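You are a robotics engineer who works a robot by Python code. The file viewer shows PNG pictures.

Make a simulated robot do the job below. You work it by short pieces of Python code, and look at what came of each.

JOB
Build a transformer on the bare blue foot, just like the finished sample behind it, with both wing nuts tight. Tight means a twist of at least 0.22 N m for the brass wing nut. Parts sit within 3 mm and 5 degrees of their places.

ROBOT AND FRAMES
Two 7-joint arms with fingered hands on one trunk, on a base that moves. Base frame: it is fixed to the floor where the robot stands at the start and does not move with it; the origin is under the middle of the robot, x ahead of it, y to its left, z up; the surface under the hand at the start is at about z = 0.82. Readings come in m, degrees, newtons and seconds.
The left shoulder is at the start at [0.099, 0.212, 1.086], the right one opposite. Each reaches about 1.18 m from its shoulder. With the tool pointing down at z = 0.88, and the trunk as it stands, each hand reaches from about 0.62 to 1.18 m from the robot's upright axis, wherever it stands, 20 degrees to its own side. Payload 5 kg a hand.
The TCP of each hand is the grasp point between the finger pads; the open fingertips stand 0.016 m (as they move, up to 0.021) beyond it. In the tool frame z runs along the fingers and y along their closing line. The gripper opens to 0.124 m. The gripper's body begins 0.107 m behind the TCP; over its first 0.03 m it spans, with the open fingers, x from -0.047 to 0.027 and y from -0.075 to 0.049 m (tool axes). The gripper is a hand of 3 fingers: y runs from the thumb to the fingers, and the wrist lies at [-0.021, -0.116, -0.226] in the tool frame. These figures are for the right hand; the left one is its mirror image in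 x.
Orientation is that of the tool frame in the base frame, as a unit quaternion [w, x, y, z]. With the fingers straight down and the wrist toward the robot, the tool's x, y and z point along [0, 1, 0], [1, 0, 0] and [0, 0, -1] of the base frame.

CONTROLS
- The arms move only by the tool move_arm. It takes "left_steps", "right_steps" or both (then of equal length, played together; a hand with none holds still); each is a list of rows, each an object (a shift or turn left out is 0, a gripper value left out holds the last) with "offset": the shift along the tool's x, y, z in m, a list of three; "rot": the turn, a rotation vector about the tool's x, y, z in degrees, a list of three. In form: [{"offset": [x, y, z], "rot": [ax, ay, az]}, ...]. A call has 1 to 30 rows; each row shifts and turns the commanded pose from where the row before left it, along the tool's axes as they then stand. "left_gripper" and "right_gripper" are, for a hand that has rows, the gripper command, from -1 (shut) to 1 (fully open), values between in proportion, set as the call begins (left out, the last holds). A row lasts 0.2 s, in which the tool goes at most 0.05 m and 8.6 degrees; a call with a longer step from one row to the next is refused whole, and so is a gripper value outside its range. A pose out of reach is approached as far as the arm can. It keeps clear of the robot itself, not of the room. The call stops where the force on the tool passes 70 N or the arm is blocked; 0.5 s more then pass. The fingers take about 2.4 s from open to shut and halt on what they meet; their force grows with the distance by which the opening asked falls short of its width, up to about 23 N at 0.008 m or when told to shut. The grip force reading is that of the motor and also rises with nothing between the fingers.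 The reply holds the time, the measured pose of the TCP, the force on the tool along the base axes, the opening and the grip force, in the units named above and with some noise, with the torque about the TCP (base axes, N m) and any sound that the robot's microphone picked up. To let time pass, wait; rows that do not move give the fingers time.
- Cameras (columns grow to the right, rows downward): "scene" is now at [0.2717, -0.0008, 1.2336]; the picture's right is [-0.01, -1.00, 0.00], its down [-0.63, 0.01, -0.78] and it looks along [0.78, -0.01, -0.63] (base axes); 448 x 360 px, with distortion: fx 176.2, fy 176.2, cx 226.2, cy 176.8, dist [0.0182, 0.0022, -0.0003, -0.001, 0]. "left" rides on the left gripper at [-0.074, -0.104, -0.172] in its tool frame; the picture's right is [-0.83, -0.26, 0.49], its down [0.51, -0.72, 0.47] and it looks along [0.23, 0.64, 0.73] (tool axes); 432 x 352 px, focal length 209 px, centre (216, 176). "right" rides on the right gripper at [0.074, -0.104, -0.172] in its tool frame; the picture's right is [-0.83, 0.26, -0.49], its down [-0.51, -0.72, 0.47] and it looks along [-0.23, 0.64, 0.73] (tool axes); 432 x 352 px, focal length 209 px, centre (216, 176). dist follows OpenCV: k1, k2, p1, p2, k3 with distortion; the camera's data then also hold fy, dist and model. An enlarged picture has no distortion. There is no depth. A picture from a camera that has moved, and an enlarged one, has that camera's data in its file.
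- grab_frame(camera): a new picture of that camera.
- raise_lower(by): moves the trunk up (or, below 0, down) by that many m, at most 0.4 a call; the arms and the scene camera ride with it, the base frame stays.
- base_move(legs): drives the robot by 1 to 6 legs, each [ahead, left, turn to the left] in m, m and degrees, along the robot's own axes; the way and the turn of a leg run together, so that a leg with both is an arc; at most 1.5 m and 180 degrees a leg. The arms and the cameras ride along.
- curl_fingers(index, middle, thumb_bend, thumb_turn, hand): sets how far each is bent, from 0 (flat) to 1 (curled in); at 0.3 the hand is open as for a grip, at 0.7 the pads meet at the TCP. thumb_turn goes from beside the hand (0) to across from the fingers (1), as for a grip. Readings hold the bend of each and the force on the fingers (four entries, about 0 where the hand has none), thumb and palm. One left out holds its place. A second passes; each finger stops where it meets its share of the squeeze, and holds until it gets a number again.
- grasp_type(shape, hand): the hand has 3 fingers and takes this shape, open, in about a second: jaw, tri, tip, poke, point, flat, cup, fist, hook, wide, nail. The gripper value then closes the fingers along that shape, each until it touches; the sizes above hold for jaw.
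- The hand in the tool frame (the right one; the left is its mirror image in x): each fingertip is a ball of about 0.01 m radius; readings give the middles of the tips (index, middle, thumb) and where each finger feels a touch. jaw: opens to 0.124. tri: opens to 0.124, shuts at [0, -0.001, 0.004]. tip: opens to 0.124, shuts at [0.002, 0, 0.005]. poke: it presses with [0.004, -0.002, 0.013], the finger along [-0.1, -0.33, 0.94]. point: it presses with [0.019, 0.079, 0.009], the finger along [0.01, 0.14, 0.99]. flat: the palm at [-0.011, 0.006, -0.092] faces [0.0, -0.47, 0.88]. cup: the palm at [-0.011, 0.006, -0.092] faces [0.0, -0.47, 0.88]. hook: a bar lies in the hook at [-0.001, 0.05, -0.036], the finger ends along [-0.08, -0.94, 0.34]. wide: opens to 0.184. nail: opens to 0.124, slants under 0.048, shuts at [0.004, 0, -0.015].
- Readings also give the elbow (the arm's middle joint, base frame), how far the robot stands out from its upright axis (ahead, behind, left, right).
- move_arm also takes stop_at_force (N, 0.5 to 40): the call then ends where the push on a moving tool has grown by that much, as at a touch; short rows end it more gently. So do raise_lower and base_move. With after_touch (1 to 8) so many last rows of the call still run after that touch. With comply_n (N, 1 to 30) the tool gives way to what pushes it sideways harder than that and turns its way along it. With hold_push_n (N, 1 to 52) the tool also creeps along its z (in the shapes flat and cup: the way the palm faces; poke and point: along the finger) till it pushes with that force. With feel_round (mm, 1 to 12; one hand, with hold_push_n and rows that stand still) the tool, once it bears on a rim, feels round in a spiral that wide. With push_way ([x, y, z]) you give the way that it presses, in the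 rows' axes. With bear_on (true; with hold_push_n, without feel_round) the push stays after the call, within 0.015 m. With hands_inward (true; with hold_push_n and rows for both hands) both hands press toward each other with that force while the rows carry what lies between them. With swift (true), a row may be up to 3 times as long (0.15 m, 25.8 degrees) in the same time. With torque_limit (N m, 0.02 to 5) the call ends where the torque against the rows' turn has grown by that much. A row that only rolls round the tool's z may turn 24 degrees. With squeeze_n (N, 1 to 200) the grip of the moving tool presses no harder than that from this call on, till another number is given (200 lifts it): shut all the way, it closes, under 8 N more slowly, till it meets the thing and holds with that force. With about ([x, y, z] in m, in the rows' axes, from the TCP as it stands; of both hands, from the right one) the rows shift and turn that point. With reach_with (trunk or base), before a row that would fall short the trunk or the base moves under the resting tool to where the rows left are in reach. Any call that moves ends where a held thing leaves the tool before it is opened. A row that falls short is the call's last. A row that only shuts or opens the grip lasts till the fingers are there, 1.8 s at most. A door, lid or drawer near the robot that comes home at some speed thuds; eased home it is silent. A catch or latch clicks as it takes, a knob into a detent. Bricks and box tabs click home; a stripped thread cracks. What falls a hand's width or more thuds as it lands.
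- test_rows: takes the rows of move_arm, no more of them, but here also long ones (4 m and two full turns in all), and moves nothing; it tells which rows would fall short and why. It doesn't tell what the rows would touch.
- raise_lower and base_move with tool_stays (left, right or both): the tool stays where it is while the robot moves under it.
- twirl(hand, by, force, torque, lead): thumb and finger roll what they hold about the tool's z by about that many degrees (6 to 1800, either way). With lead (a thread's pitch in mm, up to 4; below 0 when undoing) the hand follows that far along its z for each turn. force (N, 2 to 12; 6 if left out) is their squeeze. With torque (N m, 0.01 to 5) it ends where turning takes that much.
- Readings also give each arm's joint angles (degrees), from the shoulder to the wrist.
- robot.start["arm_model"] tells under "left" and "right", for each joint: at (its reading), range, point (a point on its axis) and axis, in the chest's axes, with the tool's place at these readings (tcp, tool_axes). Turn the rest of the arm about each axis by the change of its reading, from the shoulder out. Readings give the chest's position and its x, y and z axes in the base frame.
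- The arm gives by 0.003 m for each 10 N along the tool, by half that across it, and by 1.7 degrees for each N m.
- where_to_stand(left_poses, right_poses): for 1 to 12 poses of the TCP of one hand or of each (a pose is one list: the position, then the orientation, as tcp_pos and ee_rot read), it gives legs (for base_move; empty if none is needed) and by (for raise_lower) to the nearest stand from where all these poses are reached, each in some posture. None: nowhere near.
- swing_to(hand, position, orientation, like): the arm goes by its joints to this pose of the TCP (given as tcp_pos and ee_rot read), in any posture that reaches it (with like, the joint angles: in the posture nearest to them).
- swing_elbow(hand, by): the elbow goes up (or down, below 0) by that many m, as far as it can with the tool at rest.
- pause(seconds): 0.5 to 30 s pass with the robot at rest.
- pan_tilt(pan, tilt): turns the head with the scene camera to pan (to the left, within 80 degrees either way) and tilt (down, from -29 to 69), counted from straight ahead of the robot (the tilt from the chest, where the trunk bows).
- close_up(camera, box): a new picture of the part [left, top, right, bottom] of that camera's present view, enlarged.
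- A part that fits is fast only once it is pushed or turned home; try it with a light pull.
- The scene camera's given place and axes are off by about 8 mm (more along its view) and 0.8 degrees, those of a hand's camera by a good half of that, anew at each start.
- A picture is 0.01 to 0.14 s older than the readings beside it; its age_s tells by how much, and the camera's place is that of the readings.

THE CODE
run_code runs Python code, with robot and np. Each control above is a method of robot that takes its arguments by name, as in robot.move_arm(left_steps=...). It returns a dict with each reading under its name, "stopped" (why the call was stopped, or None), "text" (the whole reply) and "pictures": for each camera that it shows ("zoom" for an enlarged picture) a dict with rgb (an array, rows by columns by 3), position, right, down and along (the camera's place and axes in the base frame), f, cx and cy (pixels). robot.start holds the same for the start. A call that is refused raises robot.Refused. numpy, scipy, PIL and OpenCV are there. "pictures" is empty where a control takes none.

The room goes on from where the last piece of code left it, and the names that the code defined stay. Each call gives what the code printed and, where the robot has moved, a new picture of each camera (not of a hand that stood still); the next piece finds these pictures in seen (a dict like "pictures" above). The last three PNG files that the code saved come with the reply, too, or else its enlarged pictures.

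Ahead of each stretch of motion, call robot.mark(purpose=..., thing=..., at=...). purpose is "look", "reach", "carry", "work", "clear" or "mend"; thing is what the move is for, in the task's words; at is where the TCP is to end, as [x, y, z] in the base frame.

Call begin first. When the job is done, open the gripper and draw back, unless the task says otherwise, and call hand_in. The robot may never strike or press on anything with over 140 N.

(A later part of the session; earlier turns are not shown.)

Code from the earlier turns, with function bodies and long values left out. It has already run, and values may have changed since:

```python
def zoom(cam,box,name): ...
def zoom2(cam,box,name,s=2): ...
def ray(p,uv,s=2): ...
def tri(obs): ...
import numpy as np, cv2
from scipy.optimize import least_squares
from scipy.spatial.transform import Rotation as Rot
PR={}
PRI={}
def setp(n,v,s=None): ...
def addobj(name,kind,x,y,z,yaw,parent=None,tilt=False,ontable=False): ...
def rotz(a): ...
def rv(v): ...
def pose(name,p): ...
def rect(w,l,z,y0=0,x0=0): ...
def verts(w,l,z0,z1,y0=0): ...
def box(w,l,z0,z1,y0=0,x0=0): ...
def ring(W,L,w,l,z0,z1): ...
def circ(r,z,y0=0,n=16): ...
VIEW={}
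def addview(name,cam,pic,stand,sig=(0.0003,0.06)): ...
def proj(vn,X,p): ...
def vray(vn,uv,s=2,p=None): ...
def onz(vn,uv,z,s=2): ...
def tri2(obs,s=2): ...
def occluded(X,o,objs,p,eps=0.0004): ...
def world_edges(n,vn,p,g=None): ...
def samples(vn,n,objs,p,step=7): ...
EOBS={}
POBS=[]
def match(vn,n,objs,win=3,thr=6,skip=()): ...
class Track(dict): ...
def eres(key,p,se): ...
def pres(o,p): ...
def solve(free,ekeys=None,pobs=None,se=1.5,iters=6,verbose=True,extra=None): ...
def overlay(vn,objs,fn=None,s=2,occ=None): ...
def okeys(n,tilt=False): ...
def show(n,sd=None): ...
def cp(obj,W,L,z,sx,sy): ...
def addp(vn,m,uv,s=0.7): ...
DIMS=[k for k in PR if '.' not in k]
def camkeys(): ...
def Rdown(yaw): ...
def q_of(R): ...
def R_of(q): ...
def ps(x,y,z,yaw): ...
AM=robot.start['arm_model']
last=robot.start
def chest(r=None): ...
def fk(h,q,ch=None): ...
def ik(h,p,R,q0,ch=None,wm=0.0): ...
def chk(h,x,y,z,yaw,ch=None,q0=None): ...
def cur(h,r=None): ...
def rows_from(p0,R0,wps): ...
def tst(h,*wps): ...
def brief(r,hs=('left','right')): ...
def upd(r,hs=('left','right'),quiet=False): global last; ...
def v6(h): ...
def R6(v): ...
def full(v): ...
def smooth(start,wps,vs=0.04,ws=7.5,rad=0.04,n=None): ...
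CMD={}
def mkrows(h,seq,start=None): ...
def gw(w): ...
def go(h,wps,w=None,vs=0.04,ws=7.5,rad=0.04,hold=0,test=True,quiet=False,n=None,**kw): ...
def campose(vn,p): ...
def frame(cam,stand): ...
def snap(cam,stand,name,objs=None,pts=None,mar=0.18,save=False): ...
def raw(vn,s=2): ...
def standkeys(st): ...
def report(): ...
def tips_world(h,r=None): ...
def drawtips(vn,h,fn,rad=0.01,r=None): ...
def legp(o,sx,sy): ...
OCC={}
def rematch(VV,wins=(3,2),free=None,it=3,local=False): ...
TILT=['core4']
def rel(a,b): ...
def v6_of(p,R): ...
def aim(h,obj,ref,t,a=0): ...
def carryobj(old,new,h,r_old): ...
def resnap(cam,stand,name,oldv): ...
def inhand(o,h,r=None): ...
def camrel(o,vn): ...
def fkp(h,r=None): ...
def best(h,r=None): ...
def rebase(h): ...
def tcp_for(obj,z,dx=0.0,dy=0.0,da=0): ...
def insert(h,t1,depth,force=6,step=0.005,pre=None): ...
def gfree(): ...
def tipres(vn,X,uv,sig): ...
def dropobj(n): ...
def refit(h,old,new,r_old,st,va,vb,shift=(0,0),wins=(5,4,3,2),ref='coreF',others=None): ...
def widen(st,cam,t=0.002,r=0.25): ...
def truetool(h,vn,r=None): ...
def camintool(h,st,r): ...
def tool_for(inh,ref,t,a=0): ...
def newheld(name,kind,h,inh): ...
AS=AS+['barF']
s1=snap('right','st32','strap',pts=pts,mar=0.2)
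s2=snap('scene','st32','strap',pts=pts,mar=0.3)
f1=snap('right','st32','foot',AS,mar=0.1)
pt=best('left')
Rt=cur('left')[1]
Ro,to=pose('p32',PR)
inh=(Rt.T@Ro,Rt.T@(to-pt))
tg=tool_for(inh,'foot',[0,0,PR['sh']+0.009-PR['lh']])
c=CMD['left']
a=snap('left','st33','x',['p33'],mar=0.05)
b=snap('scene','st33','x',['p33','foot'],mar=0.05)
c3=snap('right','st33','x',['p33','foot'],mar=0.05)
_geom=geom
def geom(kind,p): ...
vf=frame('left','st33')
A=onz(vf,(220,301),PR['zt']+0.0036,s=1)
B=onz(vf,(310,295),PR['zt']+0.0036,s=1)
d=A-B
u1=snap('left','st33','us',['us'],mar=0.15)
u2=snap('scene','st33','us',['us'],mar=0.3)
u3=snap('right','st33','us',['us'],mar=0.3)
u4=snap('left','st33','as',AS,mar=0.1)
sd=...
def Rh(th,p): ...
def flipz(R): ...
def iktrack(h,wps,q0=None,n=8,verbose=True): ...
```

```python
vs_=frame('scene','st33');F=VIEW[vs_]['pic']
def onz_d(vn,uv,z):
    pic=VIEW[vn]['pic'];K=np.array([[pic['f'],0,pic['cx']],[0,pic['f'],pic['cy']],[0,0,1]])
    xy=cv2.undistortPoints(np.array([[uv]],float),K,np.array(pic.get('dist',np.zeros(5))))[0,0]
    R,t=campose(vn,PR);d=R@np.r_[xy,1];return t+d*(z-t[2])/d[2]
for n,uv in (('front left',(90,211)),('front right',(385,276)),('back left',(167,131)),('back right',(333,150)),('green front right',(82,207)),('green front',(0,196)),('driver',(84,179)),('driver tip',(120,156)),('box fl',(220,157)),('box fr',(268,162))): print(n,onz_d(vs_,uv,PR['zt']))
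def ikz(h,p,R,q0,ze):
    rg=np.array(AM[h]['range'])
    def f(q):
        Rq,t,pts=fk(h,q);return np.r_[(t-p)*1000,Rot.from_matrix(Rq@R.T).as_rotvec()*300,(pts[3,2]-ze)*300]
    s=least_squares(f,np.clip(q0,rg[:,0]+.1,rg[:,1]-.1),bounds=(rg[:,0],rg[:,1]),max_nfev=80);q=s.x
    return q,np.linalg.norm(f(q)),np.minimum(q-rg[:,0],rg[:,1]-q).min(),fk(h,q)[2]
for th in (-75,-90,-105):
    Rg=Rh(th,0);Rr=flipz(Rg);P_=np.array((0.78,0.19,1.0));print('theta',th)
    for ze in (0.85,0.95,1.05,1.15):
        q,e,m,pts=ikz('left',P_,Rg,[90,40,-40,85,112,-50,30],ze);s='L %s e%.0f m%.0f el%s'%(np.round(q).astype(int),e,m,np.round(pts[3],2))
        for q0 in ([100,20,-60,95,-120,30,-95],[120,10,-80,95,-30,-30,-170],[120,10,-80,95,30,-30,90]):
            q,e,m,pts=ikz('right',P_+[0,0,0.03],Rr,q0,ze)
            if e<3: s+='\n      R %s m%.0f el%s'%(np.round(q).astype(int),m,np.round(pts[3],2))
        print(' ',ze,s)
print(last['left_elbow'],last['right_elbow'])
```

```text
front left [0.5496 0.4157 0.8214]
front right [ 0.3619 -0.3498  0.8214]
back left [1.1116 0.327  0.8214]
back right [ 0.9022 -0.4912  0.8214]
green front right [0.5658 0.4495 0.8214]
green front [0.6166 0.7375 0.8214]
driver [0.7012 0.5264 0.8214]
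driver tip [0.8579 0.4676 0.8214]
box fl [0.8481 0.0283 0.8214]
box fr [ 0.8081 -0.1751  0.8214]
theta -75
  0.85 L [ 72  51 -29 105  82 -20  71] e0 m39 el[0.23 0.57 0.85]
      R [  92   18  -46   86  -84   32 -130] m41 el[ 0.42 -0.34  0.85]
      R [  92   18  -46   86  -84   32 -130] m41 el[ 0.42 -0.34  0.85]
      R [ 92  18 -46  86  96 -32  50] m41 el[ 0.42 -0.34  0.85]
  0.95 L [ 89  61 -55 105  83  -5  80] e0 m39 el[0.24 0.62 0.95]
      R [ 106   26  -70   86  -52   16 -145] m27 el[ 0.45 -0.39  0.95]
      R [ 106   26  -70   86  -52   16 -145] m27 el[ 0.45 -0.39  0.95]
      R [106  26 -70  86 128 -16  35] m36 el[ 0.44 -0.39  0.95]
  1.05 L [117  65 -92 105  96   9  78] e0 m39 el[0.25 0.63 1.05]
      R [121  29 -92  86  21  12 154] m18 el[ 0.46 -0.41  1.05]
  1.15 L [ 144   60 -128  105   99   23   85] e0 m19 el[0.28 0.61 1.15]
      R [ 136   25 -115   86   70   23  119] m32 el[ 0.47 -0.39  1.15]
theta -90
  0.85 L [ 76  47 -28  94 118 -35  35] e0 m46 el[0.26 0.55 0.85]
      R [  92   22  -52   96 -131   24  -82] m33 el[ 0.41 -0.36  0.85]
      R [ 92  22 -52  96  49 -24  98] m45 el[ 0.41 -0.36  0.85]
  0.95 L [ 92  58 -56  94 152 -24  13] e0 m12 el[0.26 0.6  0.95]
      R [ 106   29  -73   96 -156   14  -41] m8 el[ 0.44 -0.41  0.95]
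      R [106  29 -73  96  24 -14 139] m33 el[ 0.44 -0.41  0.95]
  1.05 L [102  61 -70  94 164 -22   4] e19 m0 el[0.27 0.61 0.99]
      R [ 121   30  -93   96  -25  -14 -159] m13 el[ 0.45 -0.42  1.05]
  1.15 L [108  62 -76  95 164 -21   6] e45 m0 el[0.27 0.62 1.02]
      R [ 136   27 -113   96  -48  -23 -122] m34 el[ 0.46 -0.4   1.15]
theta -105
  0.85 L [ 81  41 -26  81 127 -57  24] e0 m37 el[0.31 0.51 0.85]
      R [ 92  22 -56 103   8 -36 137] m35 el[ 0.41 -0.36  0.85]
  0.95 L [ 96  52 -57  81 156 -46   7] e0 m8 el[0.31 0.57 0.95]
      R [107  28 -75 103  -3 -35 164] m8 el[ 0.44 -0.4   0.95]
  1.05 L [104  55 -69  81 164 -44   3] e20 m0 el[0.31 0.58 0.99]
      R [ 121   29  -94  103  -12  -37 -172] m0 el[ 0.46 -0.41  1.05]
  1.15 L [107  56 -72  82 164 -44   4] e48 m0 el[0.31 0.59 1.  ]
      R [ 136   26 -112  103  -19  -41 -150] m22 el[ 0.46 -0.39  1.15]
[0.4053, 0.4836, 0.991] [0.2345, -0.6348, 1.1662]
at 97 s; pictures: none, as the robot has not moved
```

```python
robot.mark(purpose='mend',thing='blue strap',at=[0.778,0.280,0.86])
r=upd(robot.grasp_type(shape='nail',hand='left'),('left',));print(r['text'][:900])
tw=tips_world('left');pp=np.r_[tw+0.03,tw-0.03,[cur('left')[0]+[0,0,0.08]]]
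s2=snap('scene','st34','hand',pts=pp,mar=0.1);drawtips(s2,'left','o0',0.009)
vf=frame('left','st34');drawtips(vf,'left','o1',0.009)
```

```text
t 97.8 stopped: None
  left [0.7767 0.2113 0.9639] yaw -75.29 tilt [0.15 0.6 ] F [-0.5, 0.5, 0.2] M [-0.01, -0.03, 0.0] w 0.1138 g 0.0 ff [0.0, 0.0, 0.0, 0.0, 0.0, 0.1]
     tips [[-0.0009, 0.07, 0.004], [0.0129, -0.0052, -0.0552], [-0.0004, -0.0705, 0.0029]] q [107.6, 37.2, -43.7, 77.9, 91.1, -92.2, -40.1]
t: 97.8
left_tcp_pos: [0.7767, 0.2113, 0.9639]
left_ee_rot: [-0.005, 0.992, 0.128, 0.002]
left_contact_force: [-0.5, 0.5, 0.2]
left_moment: [-0.01, -0.03, 0.0]
left_width: 0.1138
left_gripper_force: 0.0
left_shape: nail
left_bend: [0.31, 0.92, 0.32, 0.98]
left_finger forces: [0.0, 0.0, 0.0, 0.0, 0.0, 0.1]
left_fingertips: [[-0.0009, 0.07, 0.004], [0.0129, -0.0052, -0.0552], [-0.0004, -0.0705, 0.0029]]
left_joint angles: [107.6, 37.2, -43.7, 77.9, 91.1, -92.2, -40.1]
left_elbow: [0.4053, 0.4836, 0.991]
right_tcp_pos: [0.5276, -0.1677, 0.9945]
right_ee_rot: [0.0, 0.501, 0.865, -0.004]
right_contact_force: [0.8, -0.6, 0.4]
right_moment: [0.0, -0.01, -0.04]
right_width: 0.0548
right_gripper_force: 0.1
right_shape: jaw
right_bend: [0.52, 0.52, 0.52, 1.0]
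right_finger forces: [0.1, 0.1, 0.0, 0.0, 0.1, 0.0]
right_fingertips: [[0.0084, 0.0369, 0.0047], [-0.0154, 0.0371, 0.005], [-0.0011, -0.0376
at 99 s; pictures: scene, left, o0.png, o1.png
```

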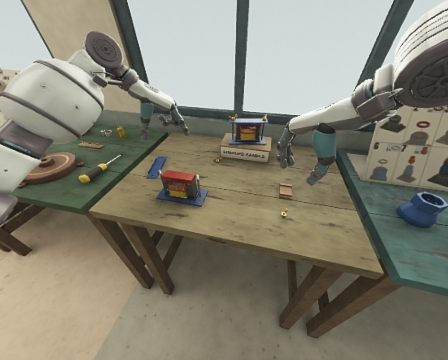

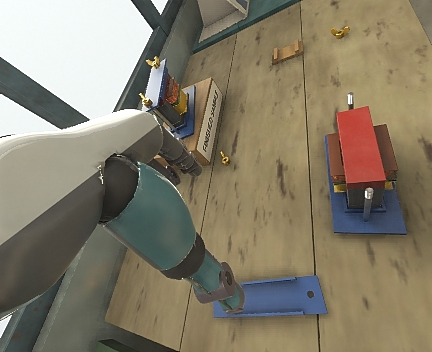

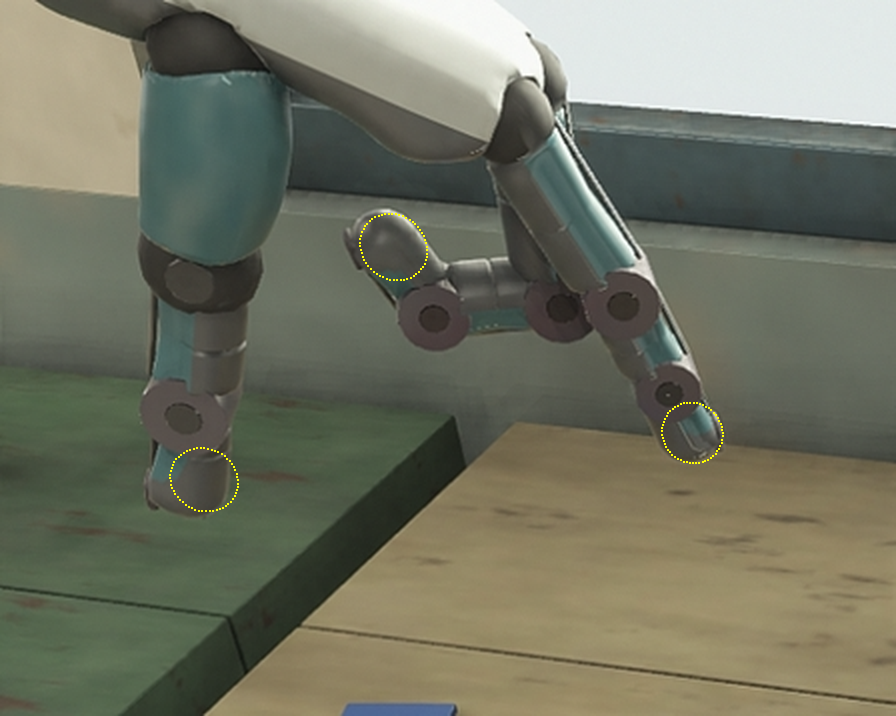

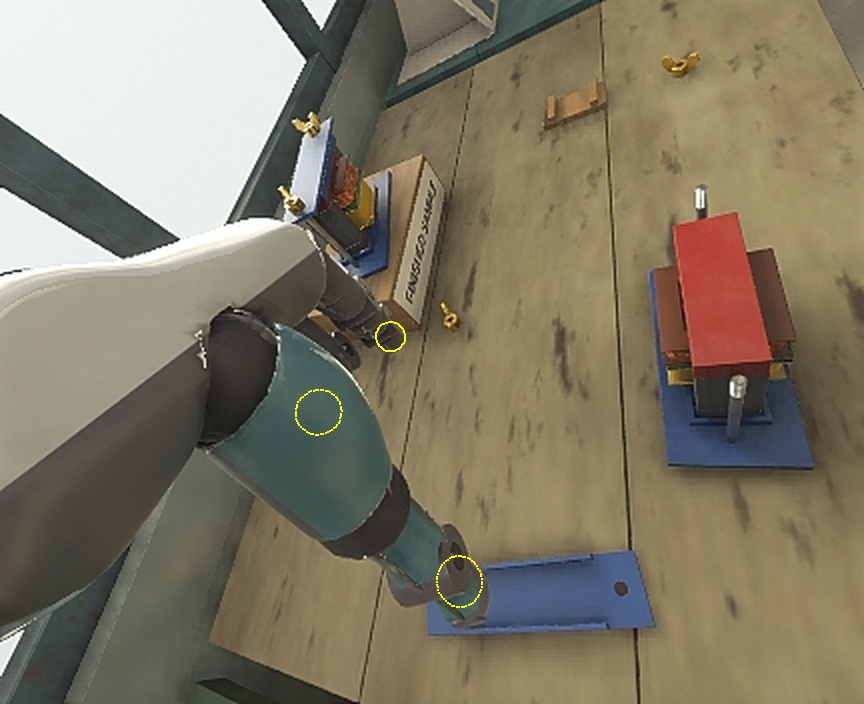

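```python
rebase('left')
tg=tcp_for('us',0.86,0.003,0.0);print(tg)
r=go('left',[np.r_[tg[:2],0.92,tg[3:]],tg],w=0.048,vs=0.03,hold=2)
tw=tips_world('left');pp=np.r_[tw[[0,2]]+0.03,tw[[0,2]]-0.03,[cur('left')[0]-[0,0,0.04]]]
s2=snap('scene','st35','hand',pts=pp,mar=0.1);drawtips(s2,'left','o0',0.009)
s3=snap('left','st35','hand',pts=pp,mar=0.1);drawtips(s3,'left','o1',0.009)
s1=snap('right','st35','hand',pts=pp,mar=0.1);drawtips(s1,'left','o2',0.009)
```

```text
[  0.7748   0.2814   0.86   -90.3747   0.       0.    ]
t 103.2 stopped: None
  left [0.7734 0.2836 0.8589] yaw -90.23 tilt [0.   0.23] F [0.1, 1.6, 0.6] M [0.03, -0.02, 0.02] w 0.0483 g 0.1 ff [0.0, 0.0, 0.1, 0.0, 0.0, 0.0]
     tips [[-0.0029, 0.0343, -0.0144], [0.0132, -0.0052, -0.0576], [-0.0018, -0.0342, -0.016]] q [101.4, 39.0, -43.3, 69.7, 95.2, -96.0, -64.7]
  extra {'left_mean force': [0.22, -0.16, -0.33], 'right_mean force': [-0.19, 0.06, 0.11], "left joints allow a turn about the tool's z of": [100.0, -230.0]}
  cmd-meas mm [ 1.4 -2.2  1.1] [-0.15 -0.23  0.  ]
at 103 s; pictures: scene, left, o0.png, o1.png, o2.png
```

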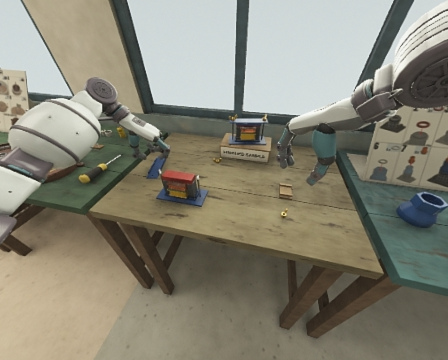

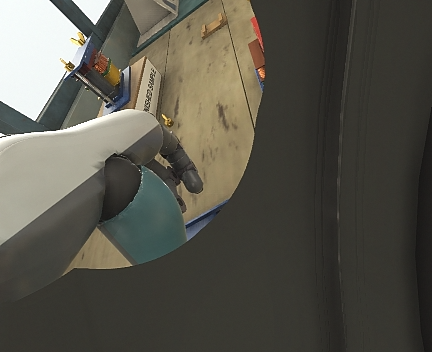

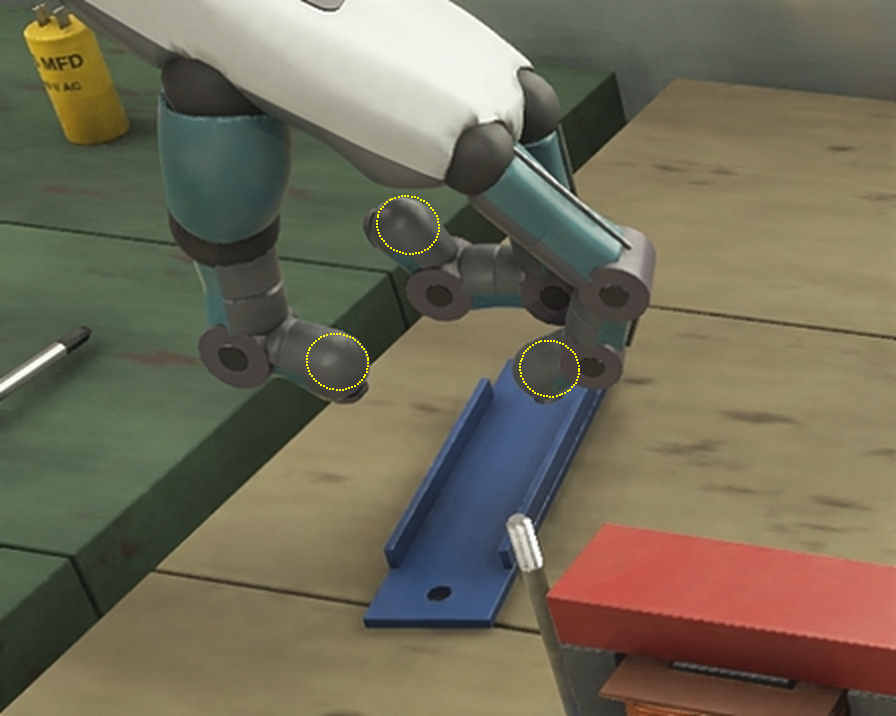

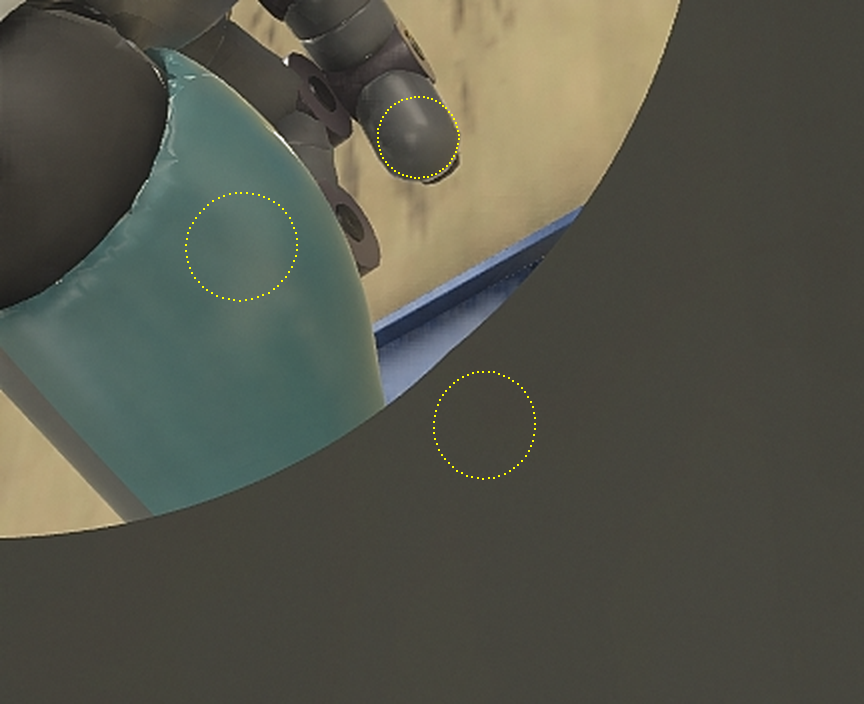

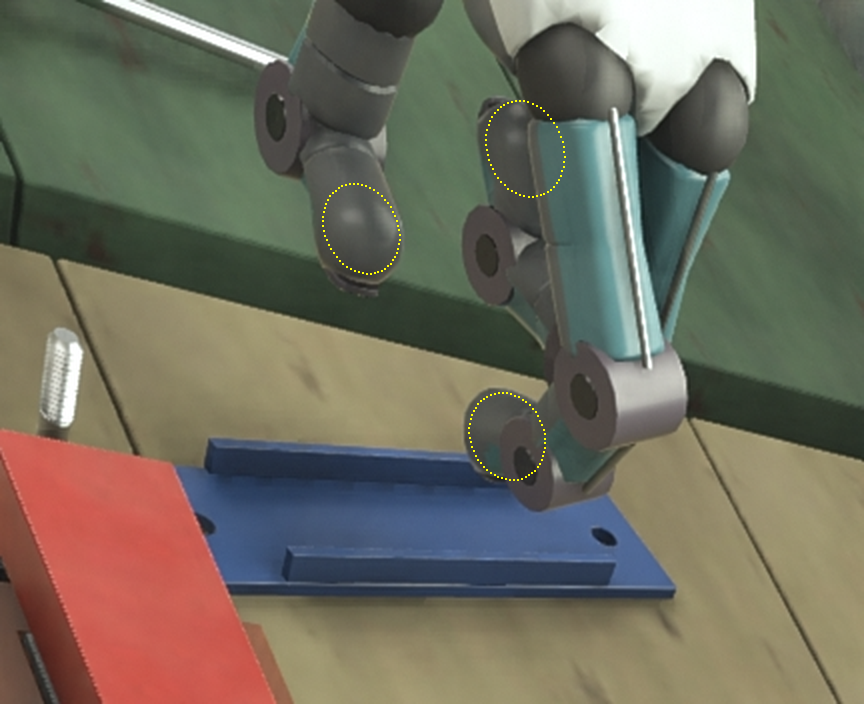

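```python
r=upd(robot.grasp_type(shape='jaw',hand='left'),('left',),quiet=True)
rebase('left')
tg=tcp_for('us',0.848,0.003,0.0005);tg[4]=-1.0
robot.mark(purpose='mend',thing='blue strap',at=[float(tg[0]),float(tg[1]),0.837])
r=go('left',[tg],w=0.056,n=7)
r=insert('left',CMD['left']-np.r_[0,0,0.005,0,0,0],0.012,3,step=0.003)
r=go('left',[CMD['left']],w=0,n=1,hold=3,test=False,squeeze_n=8)
tw=tips_world('left');pp=np.r_[world_edges('us',s2,PR).reshape(-1,3),tw+0.02]
s2=snap('scene','st36','hand',pts=pp,mar=0.1);overlay(s2,['us'],'o0')
s1=snap('right','st36','hand',pts=pp,mar=0.1);overlay(s1,['us'],'o1')
```

```text
t 106.2 stopped: None
  left [0.7764 0.2828 0.8488] yaw -90.23 tilt [ 0.11 -0.92] F [0.3, -0.1, 0.7] M [-0.04, -0.02, 0.02] w 0.0562 g 0.1 ff [0.0, 0.0, 0.0, 0.0, 0.0, 0.0]
     tips [[-0.0075, 0.0367, 0.0044], [0.0156, 0.0373, 0.0047], [0.0002, -0.0398, 0.0036]] q [100.5, 38.7, -42.9, 68.8, 95.5, -95.4, -65.8]
  extra {"left joints allow a turn about the tool's z of": [100.0, -230.0]}
  cmd-meas mm [-1.6 -0.9 -0.8] [-0.14 -0.08  0.11]
t 107.8 stopped: stopped in row 5 (left hand): the force on the tool changed by as much as was asked; the commanded pose now lies on the row's line, as far along as the tool got
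  left [0.7759 0.2822 0.8361] yaw -90.23 tilt [ 0.11 -0.92] F [-0.1, 0.4, 0.0] M [-0.02, 0.0, 0.0] w 0.0556 g 0.0 ff [0.0, 0.0, 0.0, 0.0, 0.3, 0.0]
     tips [[-0.0075, 0.0367, 0.0044], [0.0156, 0.0373, 0.0047], [0.0002, -0.0398, 0.0036]] q [99.7, 38.6, -42.8, 68.8, 95.0, -94.8, -66.3]
  extra {'left_touch': [None, None, [-0.0052, -0.0439, 0.0164]], "left joints allow a turn about the tool's z of": [100.0, -230.0], 'stopped in row 5 (left hand)': "the force on the tool changed by as much as was asked; the commanded pose now lies on the row's line, as far along as the tool got"}
fk [0.7761 0.2814 0.8377] best [0.7761 0.2813 0.837 ]
t 109.7 stopped: None
  left [0.7758 0.2822 0.8361] yaw -90.23 tilt [ 0.11 -1.03] F [0.1, -0.5, -0.2] M [0.01, 0.0, -0.03] w 0.0362 g 8.1 ff [3.4, 3.7, 0.0, 0.0, 7.0, 0.1]
     tips [[-0.0086, 0.0267, 0.0053], [0.0162, 0.0278, 0.0054], [0.001, -0.0293, 0.003]] q [99.7, 38.6, -42.8, 68.8, 95.1, -94.8, -66.3]
  extra {'left_mean force': [0.01, 0.04, 0.63], 'left_touch': [[-0.0078, 0.02, 0.005], [0.0162, 0.0201, 0.0053], [0.0007, -0.0203, 0.0056]], 'right_mean force': [-0.16, 0.05, 0.03], "left joints allow a turn about the tool's z of": [100.0, -230.0]}
  cmd-meas mm [ 0.3 -0.9  0.9] [ 0.    0.11 -0.  ]
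at 110 s; pictures: scene, left, o0.png, o1.png
```

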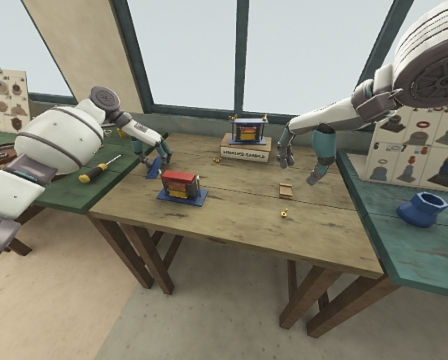

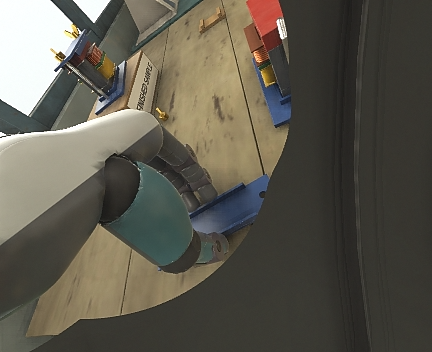

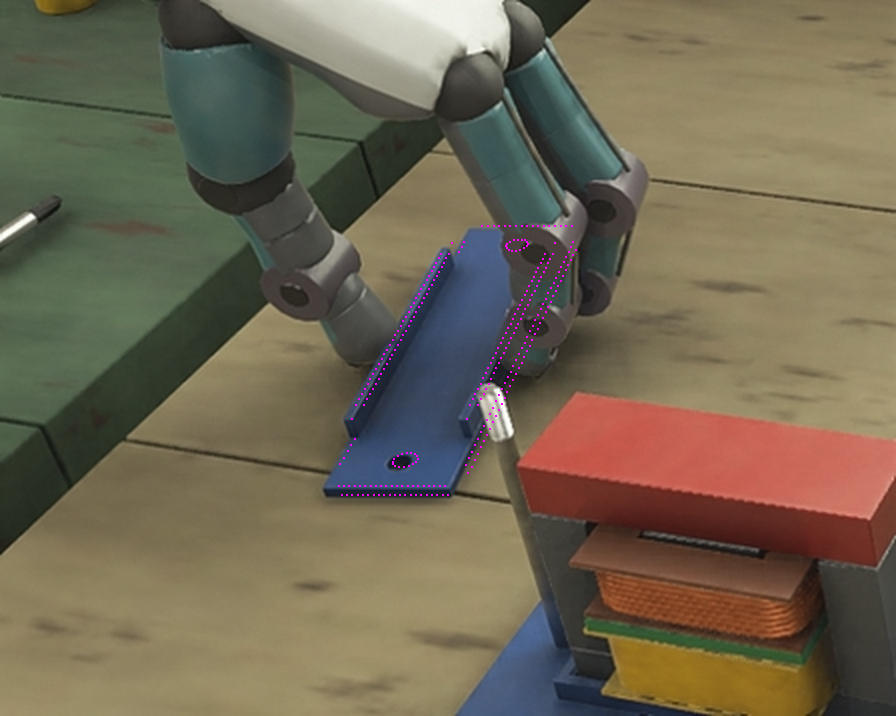

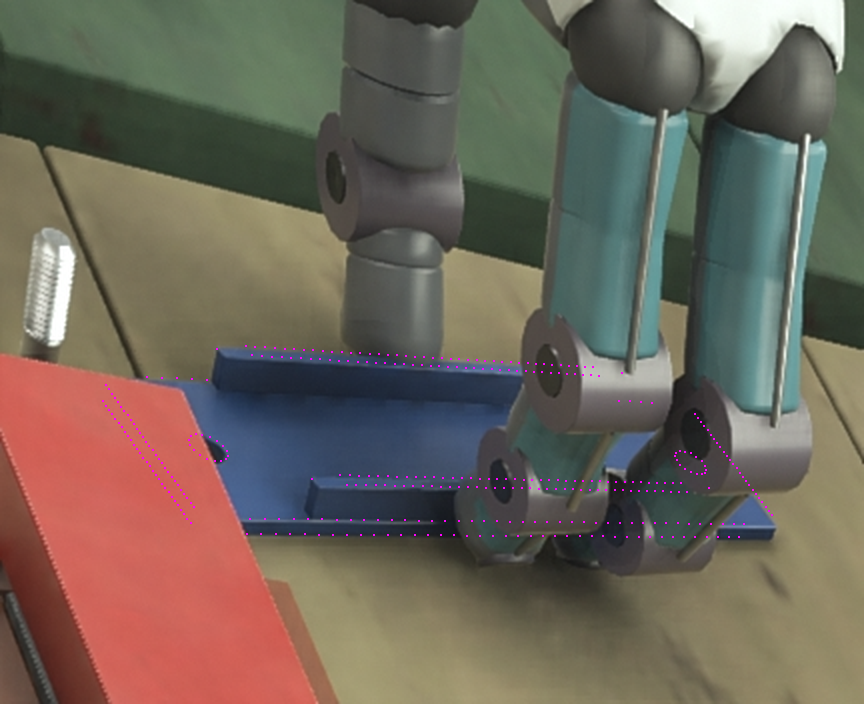

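```python
Rf,tf=pose('foot',PR);ctr=tf+Rf@np.array([0.1025,0.057,0]);yaw=PR['foot.a']-90
off=Rdown(yaw)@np.array([0.002,0.0,0]);print(ctr,yaw)
c=CMD['left'].copy();z0=c[2]
robot.mark(purpose='mend',thing='blue strap',at=[float(ctr[0]-off[0]),float(ctr[1]-off[1]),0.843])
tilt=rotz(yaw-c[3])@np.r_[c[4:6],0]
tg=np.r_[ctr[:2]-off[:2],z0+0.011,yaw,tilt[:2]]
mid=tg.copy();mid[:3]+=Rf@np.array([0.02,0.01,0])
r=go('left',[np.r_[c[:2],z0+0.011,c[3:]],mid,tg],vs=0.015,ws=4,rad=0.008)
addobj('u37','ustrap',*ctr[:2],PR['zt']+0.011,yaw);TILT.append('u37')
s3=snap('left','st37','x',['u37'],mar=0.3);s1=snap('right','st37','x',['u37','foot'],mar=0.1)
overlay(s3,['u37']+AS,'o0');overlay(s1,['u37']+AS,'o1')
```

```text
[0.7284 0.1796 0.8214] -103.27478212126239
t 112.3 stopped: None
  left [0.7276 0.1834 0.8467] yaw -103.44 tilt [-0.15 -1.25] F [-0.7, -0.1, -2.2] M [-0.01, 0.0, -0.01] w 0.0362 g 7.9 ff [3.4, 3.2, 0.0, 0.0, 6.5, 0.0]
     tips [[-0.0086, 0.0267, 0.0053], [0.0155, 0.0275, 0.0048], [0.001, -0.0293, 0.003]] q [98.6, 35.1, -44.3, 78.5, 97.6, -97.9, -65.3]
  extra {'left_touch': [[-0.0084, 0.02, 0.0057], [0.0155, 0.0201, 0.006], [-0.0002, -0.0201, 0.0044]], "left joints allow a turn about the tool's z of": [110.0, -240.0]}
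  cmd-meas mm [-1.2 -3.3  1.3] [ 0.17  0.33 -0.05]
at 112 s; pictures: scene, left, o0.png, o1.png
```

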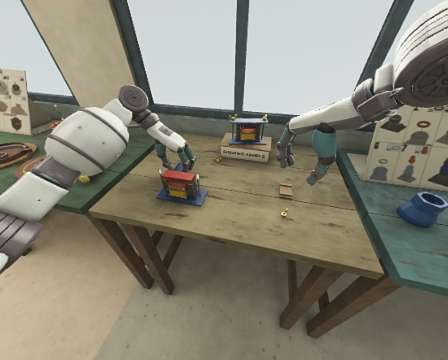

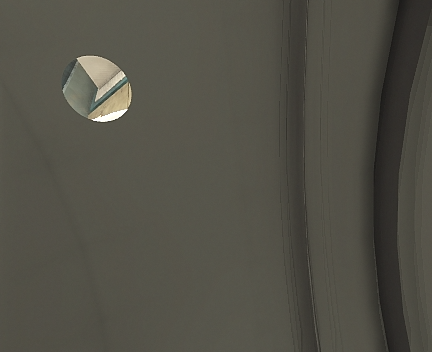

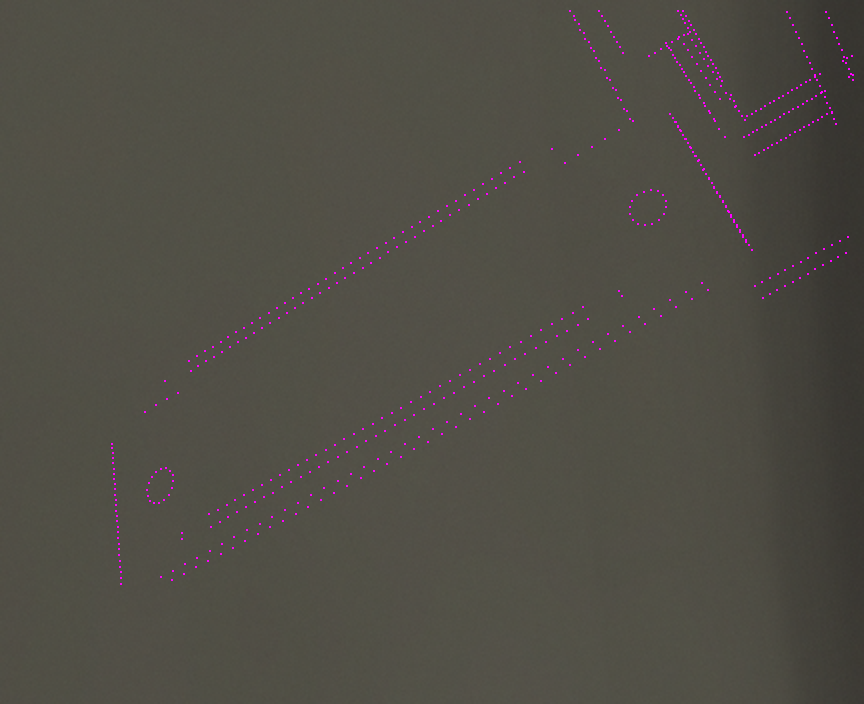

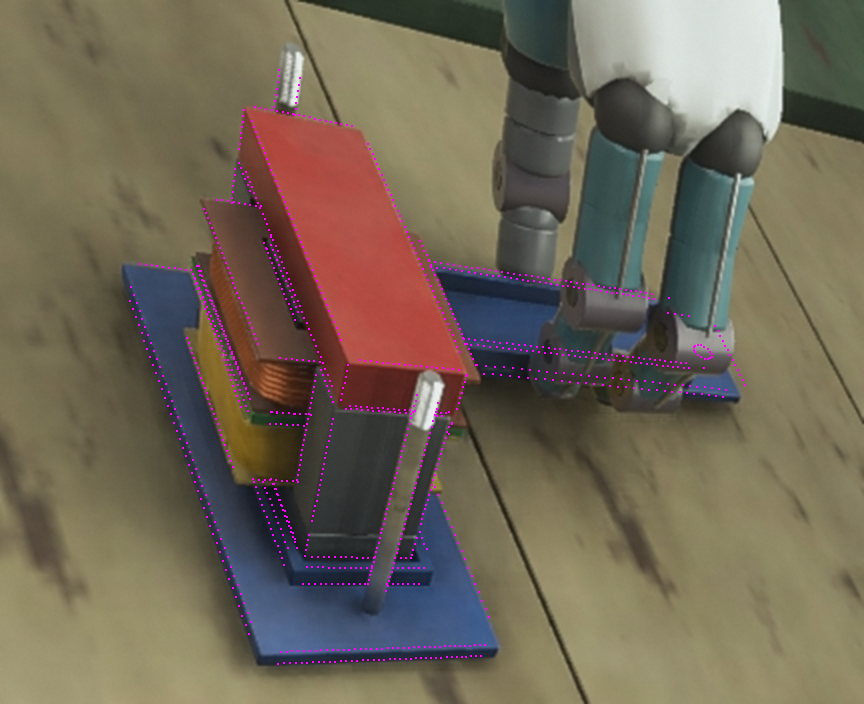

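```python
z0=best('left')[2]
r=insert('left',CMD['left']-np.r_[0,0,0.002,0,0,0],0.0075,3,step=0.0025);print('went',z0-best('left')[2])
r=go('left',[CMD['left']],w=0.056,n=1,test=False)
PR['u37.z']=PR['zt']+0.0031;PR['u37.rx']=-2.3
s1=snap('right','st38','x',['u37','foot'],mar=0.1);s2=snap('scene','st38','x',['u37'],mar=0.3)
overlay(s2,['u37']+AS,'o0');overlay(s1,['u37']+AS,'o1')
```

```text
t 113.7 stopped: stopped in row 4 (left hand): the force on the tool changed by as much as was asked; the commanded pose now lies on the row's line, as far along as the tool got
  left [0.7264 0.1833 0.8406] yaw -103.33 tilt [-0.27 -1.35] F [-0.3, 0.5, -1.6] M [0.0, -0.02, 0.0] w 0.0362 g 7.6 ff [3.4, 3.0, 0.0, 0.1, 6.7, 0.0]
     tips [[-0.0086, 0.0267, 0.0053], [0.0155, 0.0275, 0.0048], [0.001, -0.0293, 0.003]] q [98.3, 35.0, -44.2, 78.3, 97.4, -97.8, -65.5]
  extra {'left_touch': [[-0.0083, 0.0185, 0.0064], [0.0161, 0.019, 0.0067], [0.0, -0.0208, 0.0052]], "left joints allow a turn about the tool's z of": [110.0, -240.0], 'stopped in row 4 (left hand)': "the force on the tool changed by as much as was asked; the commanded pose now lies on the row's line, as far along as the tool got"}
fk [0.7271 0.1832 0.8419] best [0.7268 0.1828 0.8414]
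went 0.004947537109189826
t 115.3 stopped: None
  left [0.7263 0.1833 0.8405] yaw -103.33 tilt [-0.27 -1.35] F [-0.2, -1.0, 0.2] M [0.0, -0.02, 0.0] w 0.055 g 0.0 ff [0.0, 0.1, 0.1, 0.1, 0.1, 0.0]
     tips [[-0.0081, 0.0369, 0.0049], [0.0163, 0.0389, 0.0048], [0.0005, -0.0387, 0.0039]] q [98.3, 35.0, -44.2, 78.3, 97.4, -97.8, -65.6]
  extra {'left_mean force': [0.13, -0.13, 0.16], 'right_mean force': [-0.08, 0.04, -0.03], "left joints allow a turn about the tool's z of": [110.0, -240.0]}
  cmd-meas mm [ 0.5 -0.5  0.9] [0. 0. 0.]
at 115 s; pictures: scene, left, o0.png, o1.png
```

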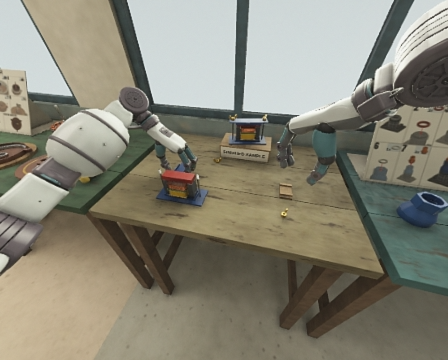

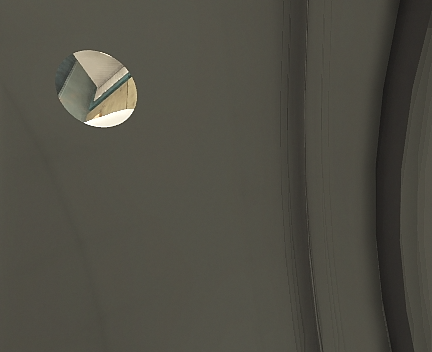

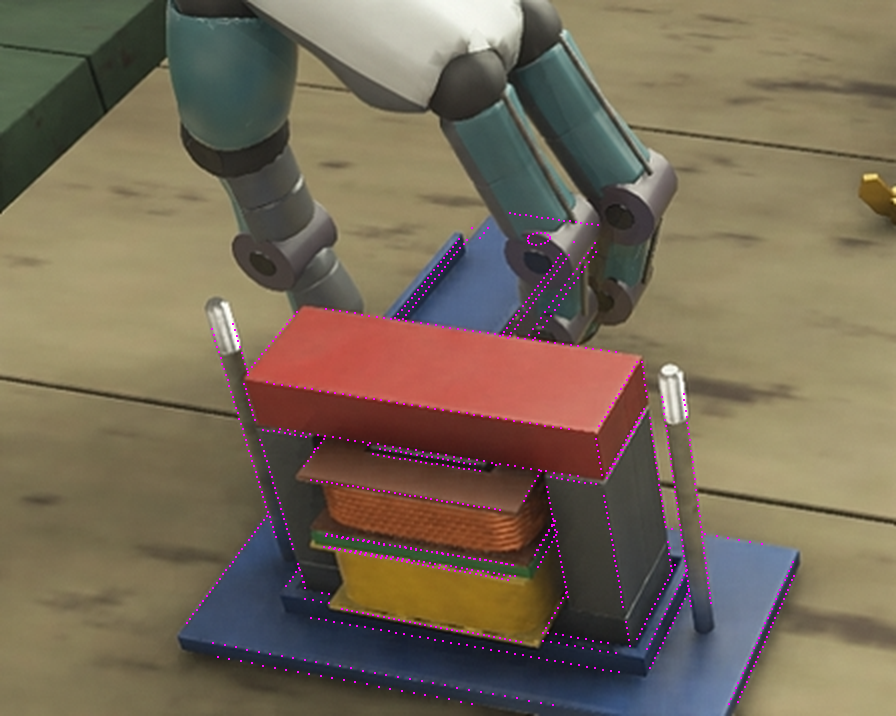

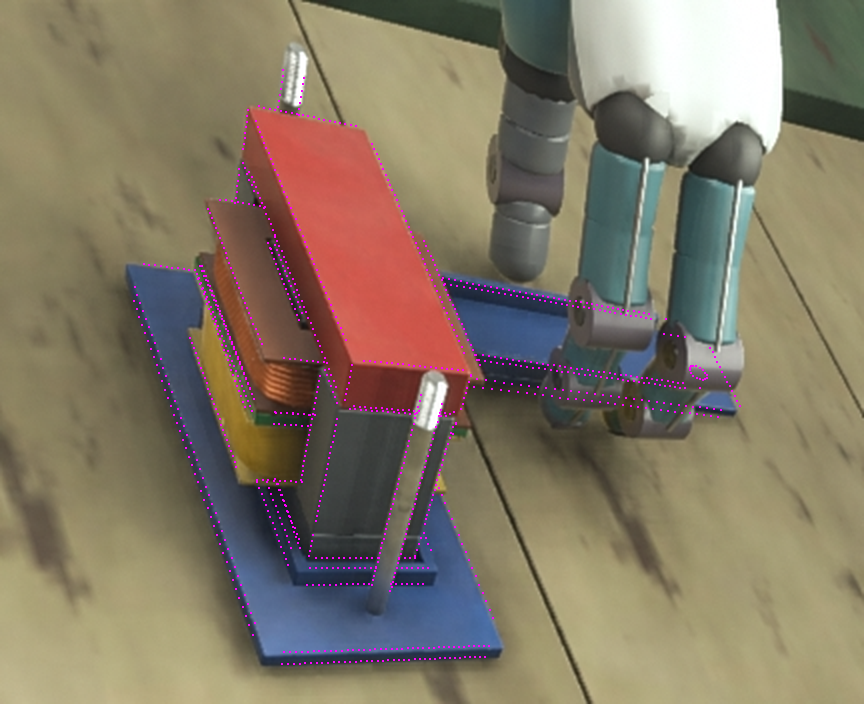

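```python
c=CMD['left'].copy();Rt=Rdown(c[3])
tg=c.copy();tg[:3]-=Rt@np.array([0.0235,0,0]);tg[2]+=0.001;tg[4:6]=(rotz(c[3]+90)@np.array([-0.4,0,0]))[:2]
robot.mark(purpose='mend',thing='blue strap',at=[float(tg[0]),float(tg[1]),0.837])
r=go('left',[tg],vs=0.012,quiet=True)
r=insert('left',CMD['left']-np.r_[0,0,0.002,0,0,0],0.009,3,step=0.003)
r=go('left',[CMD['left']],w=0,n=1,hold=4,test=False,squeeze_n=16)
s1=snap('right','st39','x',['u37','foot'],mar=0.1);s2=snap('scene','st39','x',['u37'],mar=0.3)
overlay(s2,['u37']+AS,'o0');overlay(s1,['u37']+AS,'o1')
```

```text
t 117.9 stopped: stopped in row 4 (left hand): the force on the tool changed by as much as was asked; the commanded pose now lies on the row's line, as far along as the tool got
  left [0.7039 0.1872 0.8355] yaw -103.44 tilt [-0.27 -0.31] F [-0.4, -0.1, 0.6] M [0.0, 0.01, 0.0] w 0.0562 g 0.2 ff [0.0, 0.0, 0.0, 0.1, 0.3, 0.0]
     tips [[-0.0081, 0.0369, 0.0049], [0.0152, 0.0371, 0.0044], [0.0005, -0.0387, 0.0039]] q [96.2, 37.2, -43.7, 83.4, 97.3, -97.5, -63.3]
  extra {'left_touch': [None, None, [-0.0052, -0.0446, 0.0163]], "left joints allow a turn about the tool's z of": [110.0, -220.0], 'stopped in row 4 (left hand)': "the force on the tool changed by as much as was asked; the commanded pose now lies on the row's line, as far along as the tool got"}
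fk [0.7027 0.1877 0.8365] best [0.7034 0.1869 0.8361]
t 120.0 stopped: None
  left [0.7041 0.1873 0.8355] yaw -103.55 tilt [-0.38 -0.3 ] F [-0.4, 0.4, 0.5] M [0.03, -0.01, 0.04] w 0.0342 g 16.0 ff [10.1, 5.2, 0.0, 0.1, 16.1, 0.0]
     tips [[-0.0081, 0.0264, 0.0051], [0.0157, 0.0259, 0.0047], [-0.0001, -0.0288, 0.0029]] q [96.2, 37.2, -43.6, 83.3, 97.4, -97.4, -63.4]
  extra {'left_mean force': [0.2, 0.2, 0.49], 'left_touch': [[-0.0087, 0.0193, 0.0047], [0.0151, 0.0188, 0.0053], [-0.0001, -0.0217, 0.0038]], 'right_mean force': [-0.01, 0.16, 0.04], "left joints allow a turn about the tool's z of": [110.0, -220.0]}
  cmd-meas mm [-0.7 -0.4  0.6] [ 0.11 -0.01 -0.11]
at 120 s; pictures: scene, left, o0.png, o1.png
```

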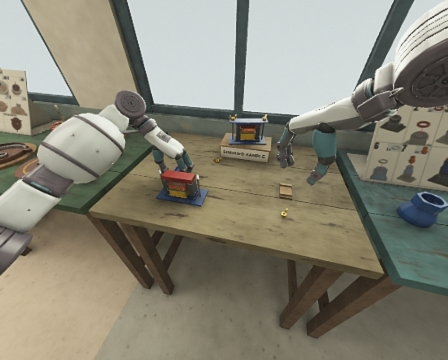

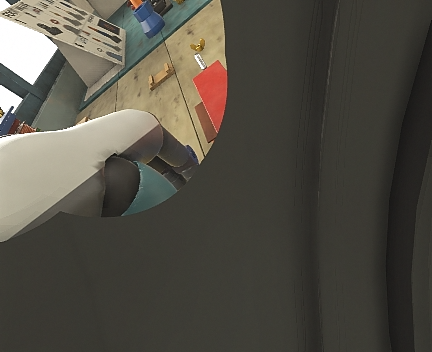

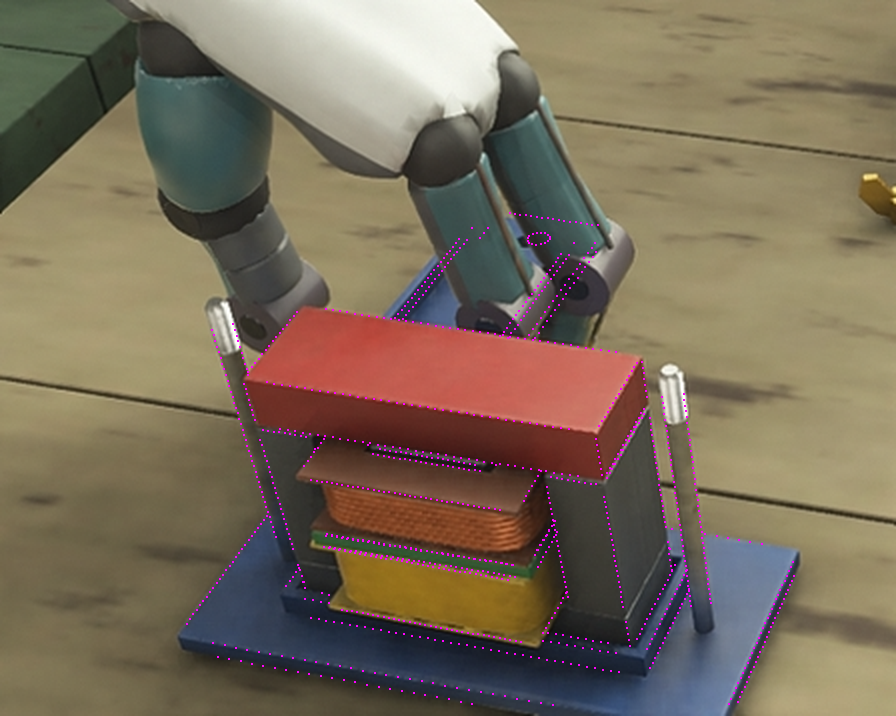

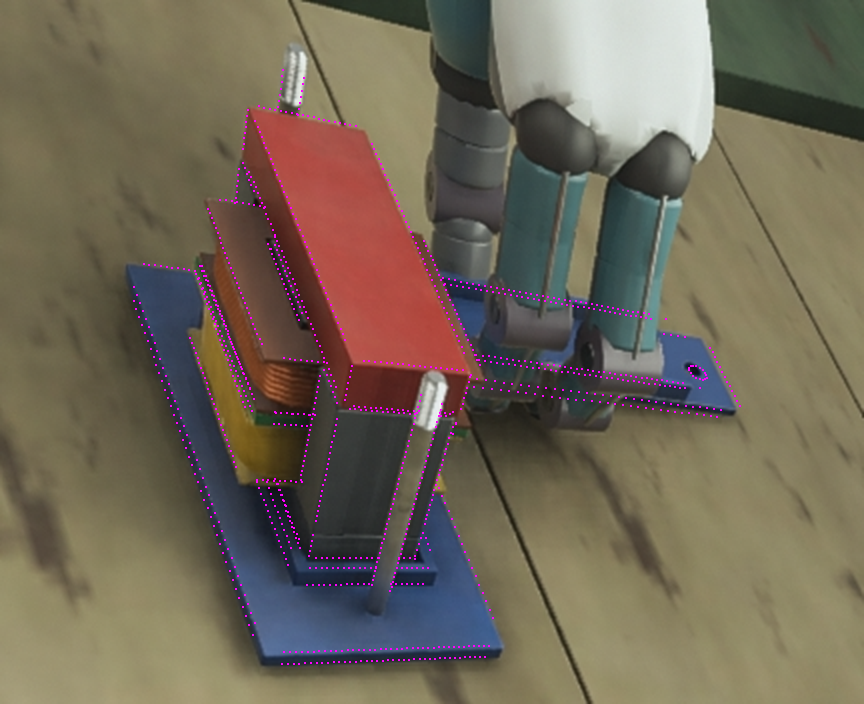

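```python
CP={}
def smoothR(p0,R0,wps,vs=0.03,ws=7.0,rad=0.03,n=None):
    Rf=wps[-1][1]
    def tov(p,R): return np.r_[p,np.degrees(Rot.from_matrix(R@R0.T).as_rotvec())]
    seq=smooth(tov(p0,R0),[tov(np.array(p,float),R) for p,R in wps],vs,ws,rad,n)
    return [(v[:3],rv(v[3:])@R0) for v in seq]
def goR(h,wps,w=None,vs=0.03,ws=7.0,rad=0.03,n=None,hold=0,dry=False,quiet=False,**kw):
    p0,R0=CP[h];seq=smoothR(p0,R0,wps,vs,ws,rad,n);seq+=[seq[-1]]*hold
    rows=rows_from(p0,R0,seq);assert len(rows)<=30,len(rows)
    t=robot.test_rows(**{h+'_steps':rows})['text']
    if 'every row is in reach' not in t: print(t);raise RuntimeError('reach')
    if dry: return seq
    a={h+'_steps':rows}
    if w is not None:a[h+'_gripper']=gw(w)
    r=upd(robot.move_arm(**a,**kw),(h,),quiet)
    CP[h]=seq[-1] if not r['stopped'] else (best(h),cur(h)[1])
    p,R=cur(h);print('  cmd-meas',np.round((CP[h][0]-best(h))*1000,1),np.round(np.degrees(Rot.from_matrix(CP[h][1]@R.T).as_rotvec()),2),'elbow',r[h+'_elbow'])
    return r
CP['left']=(best('left'),cur('left')[1]);p0,R0=CP['left']
robot.mark(purpose='mend',thing='blue strap',at=[0.76,0.19,1.02])
r=goR('left',[(p0+[0.002,0,0.012],R0),(p0+[0.045,0.005,0.022],rotz(18)@R0)],vs=0.02,rad=0.008,hold=2)
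addobj('u40','ustrap',0,0,0,0);TILT.append('u40')
def setpose(n,R,t):
    yaw=np.degrees(np.arctan2(R[1,0],R[0,0]))
    for _ in range(30):
        e=np.degrees(Rot.from_matrix(rotz(-yaw)@R).as_rotvec());yaw+=e[2]*0.7
    for k,v in zip(okeys(n,True),[*t,yaw,e[0],e[1]]): setp(n+'.'+k.split('.')[1],v,PRI[k][1])
    assert np.abs(pose(n,PR)[0]-R).max()<1e-3
Ro,to=pose('u37',PR);inhL=(R0.T@Ro,R0.T@(to-p0));print(inhL[1])
p,R=best('left'),cur('left')[1];setpose('u40',R@inhL[0],p+R@inhL[1])
s1=snap('right','st40','x',['u40'],mar=0.3);s2=snap('scene','st40','x',['u40'],mar=0.3)
overlay(s2,['u40']+AS,'o0');overlay(s1,['u40']+AS,'o1')
```

```text
t 121.6 stopped: None
  left [0.7483 0.1933 0.858 ] yaw -85.30 tilt [ 0.13 -0.34] F [-0.1, -0.8, -1.7] M [-0.01, 0.05, 0.0] w 0.0332 g 15.8 ff [10.1, 4.9, 0.0, 0.1, 14.7, 0.1]
     tips [[-0.0094, 0.0247, 0.0057], [0.0157, 0.0259, 0.0047], [-0.0001, -0.0288, 0.0029]] q [97.7, 37.0, -42.2, 81.4, 91.5, -90.6, -50.1]
  extra {'left_mean force': [0.32, -0.17, -2.04], 'left_touch': [[-0.0092, 0.0185, 0.0053], [0.0148, 0.0191, 0.0042], [-0.0001, -0.0218, 0.0038]], 'right_mean force': [0.11, -0.23, 0.34], "left joints allow a turn about the tool's z of": [120.0, -210.0]}
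  cmd-meas [ 0.4 -0.8  0.3] [-0.07  0.4  -0.26] elbow [0.382, 0.4807, 0.9246]
[0.0256 0.0014 0.0118]
at 122 s; pictures: scene, left, o0.png, o1.png
```

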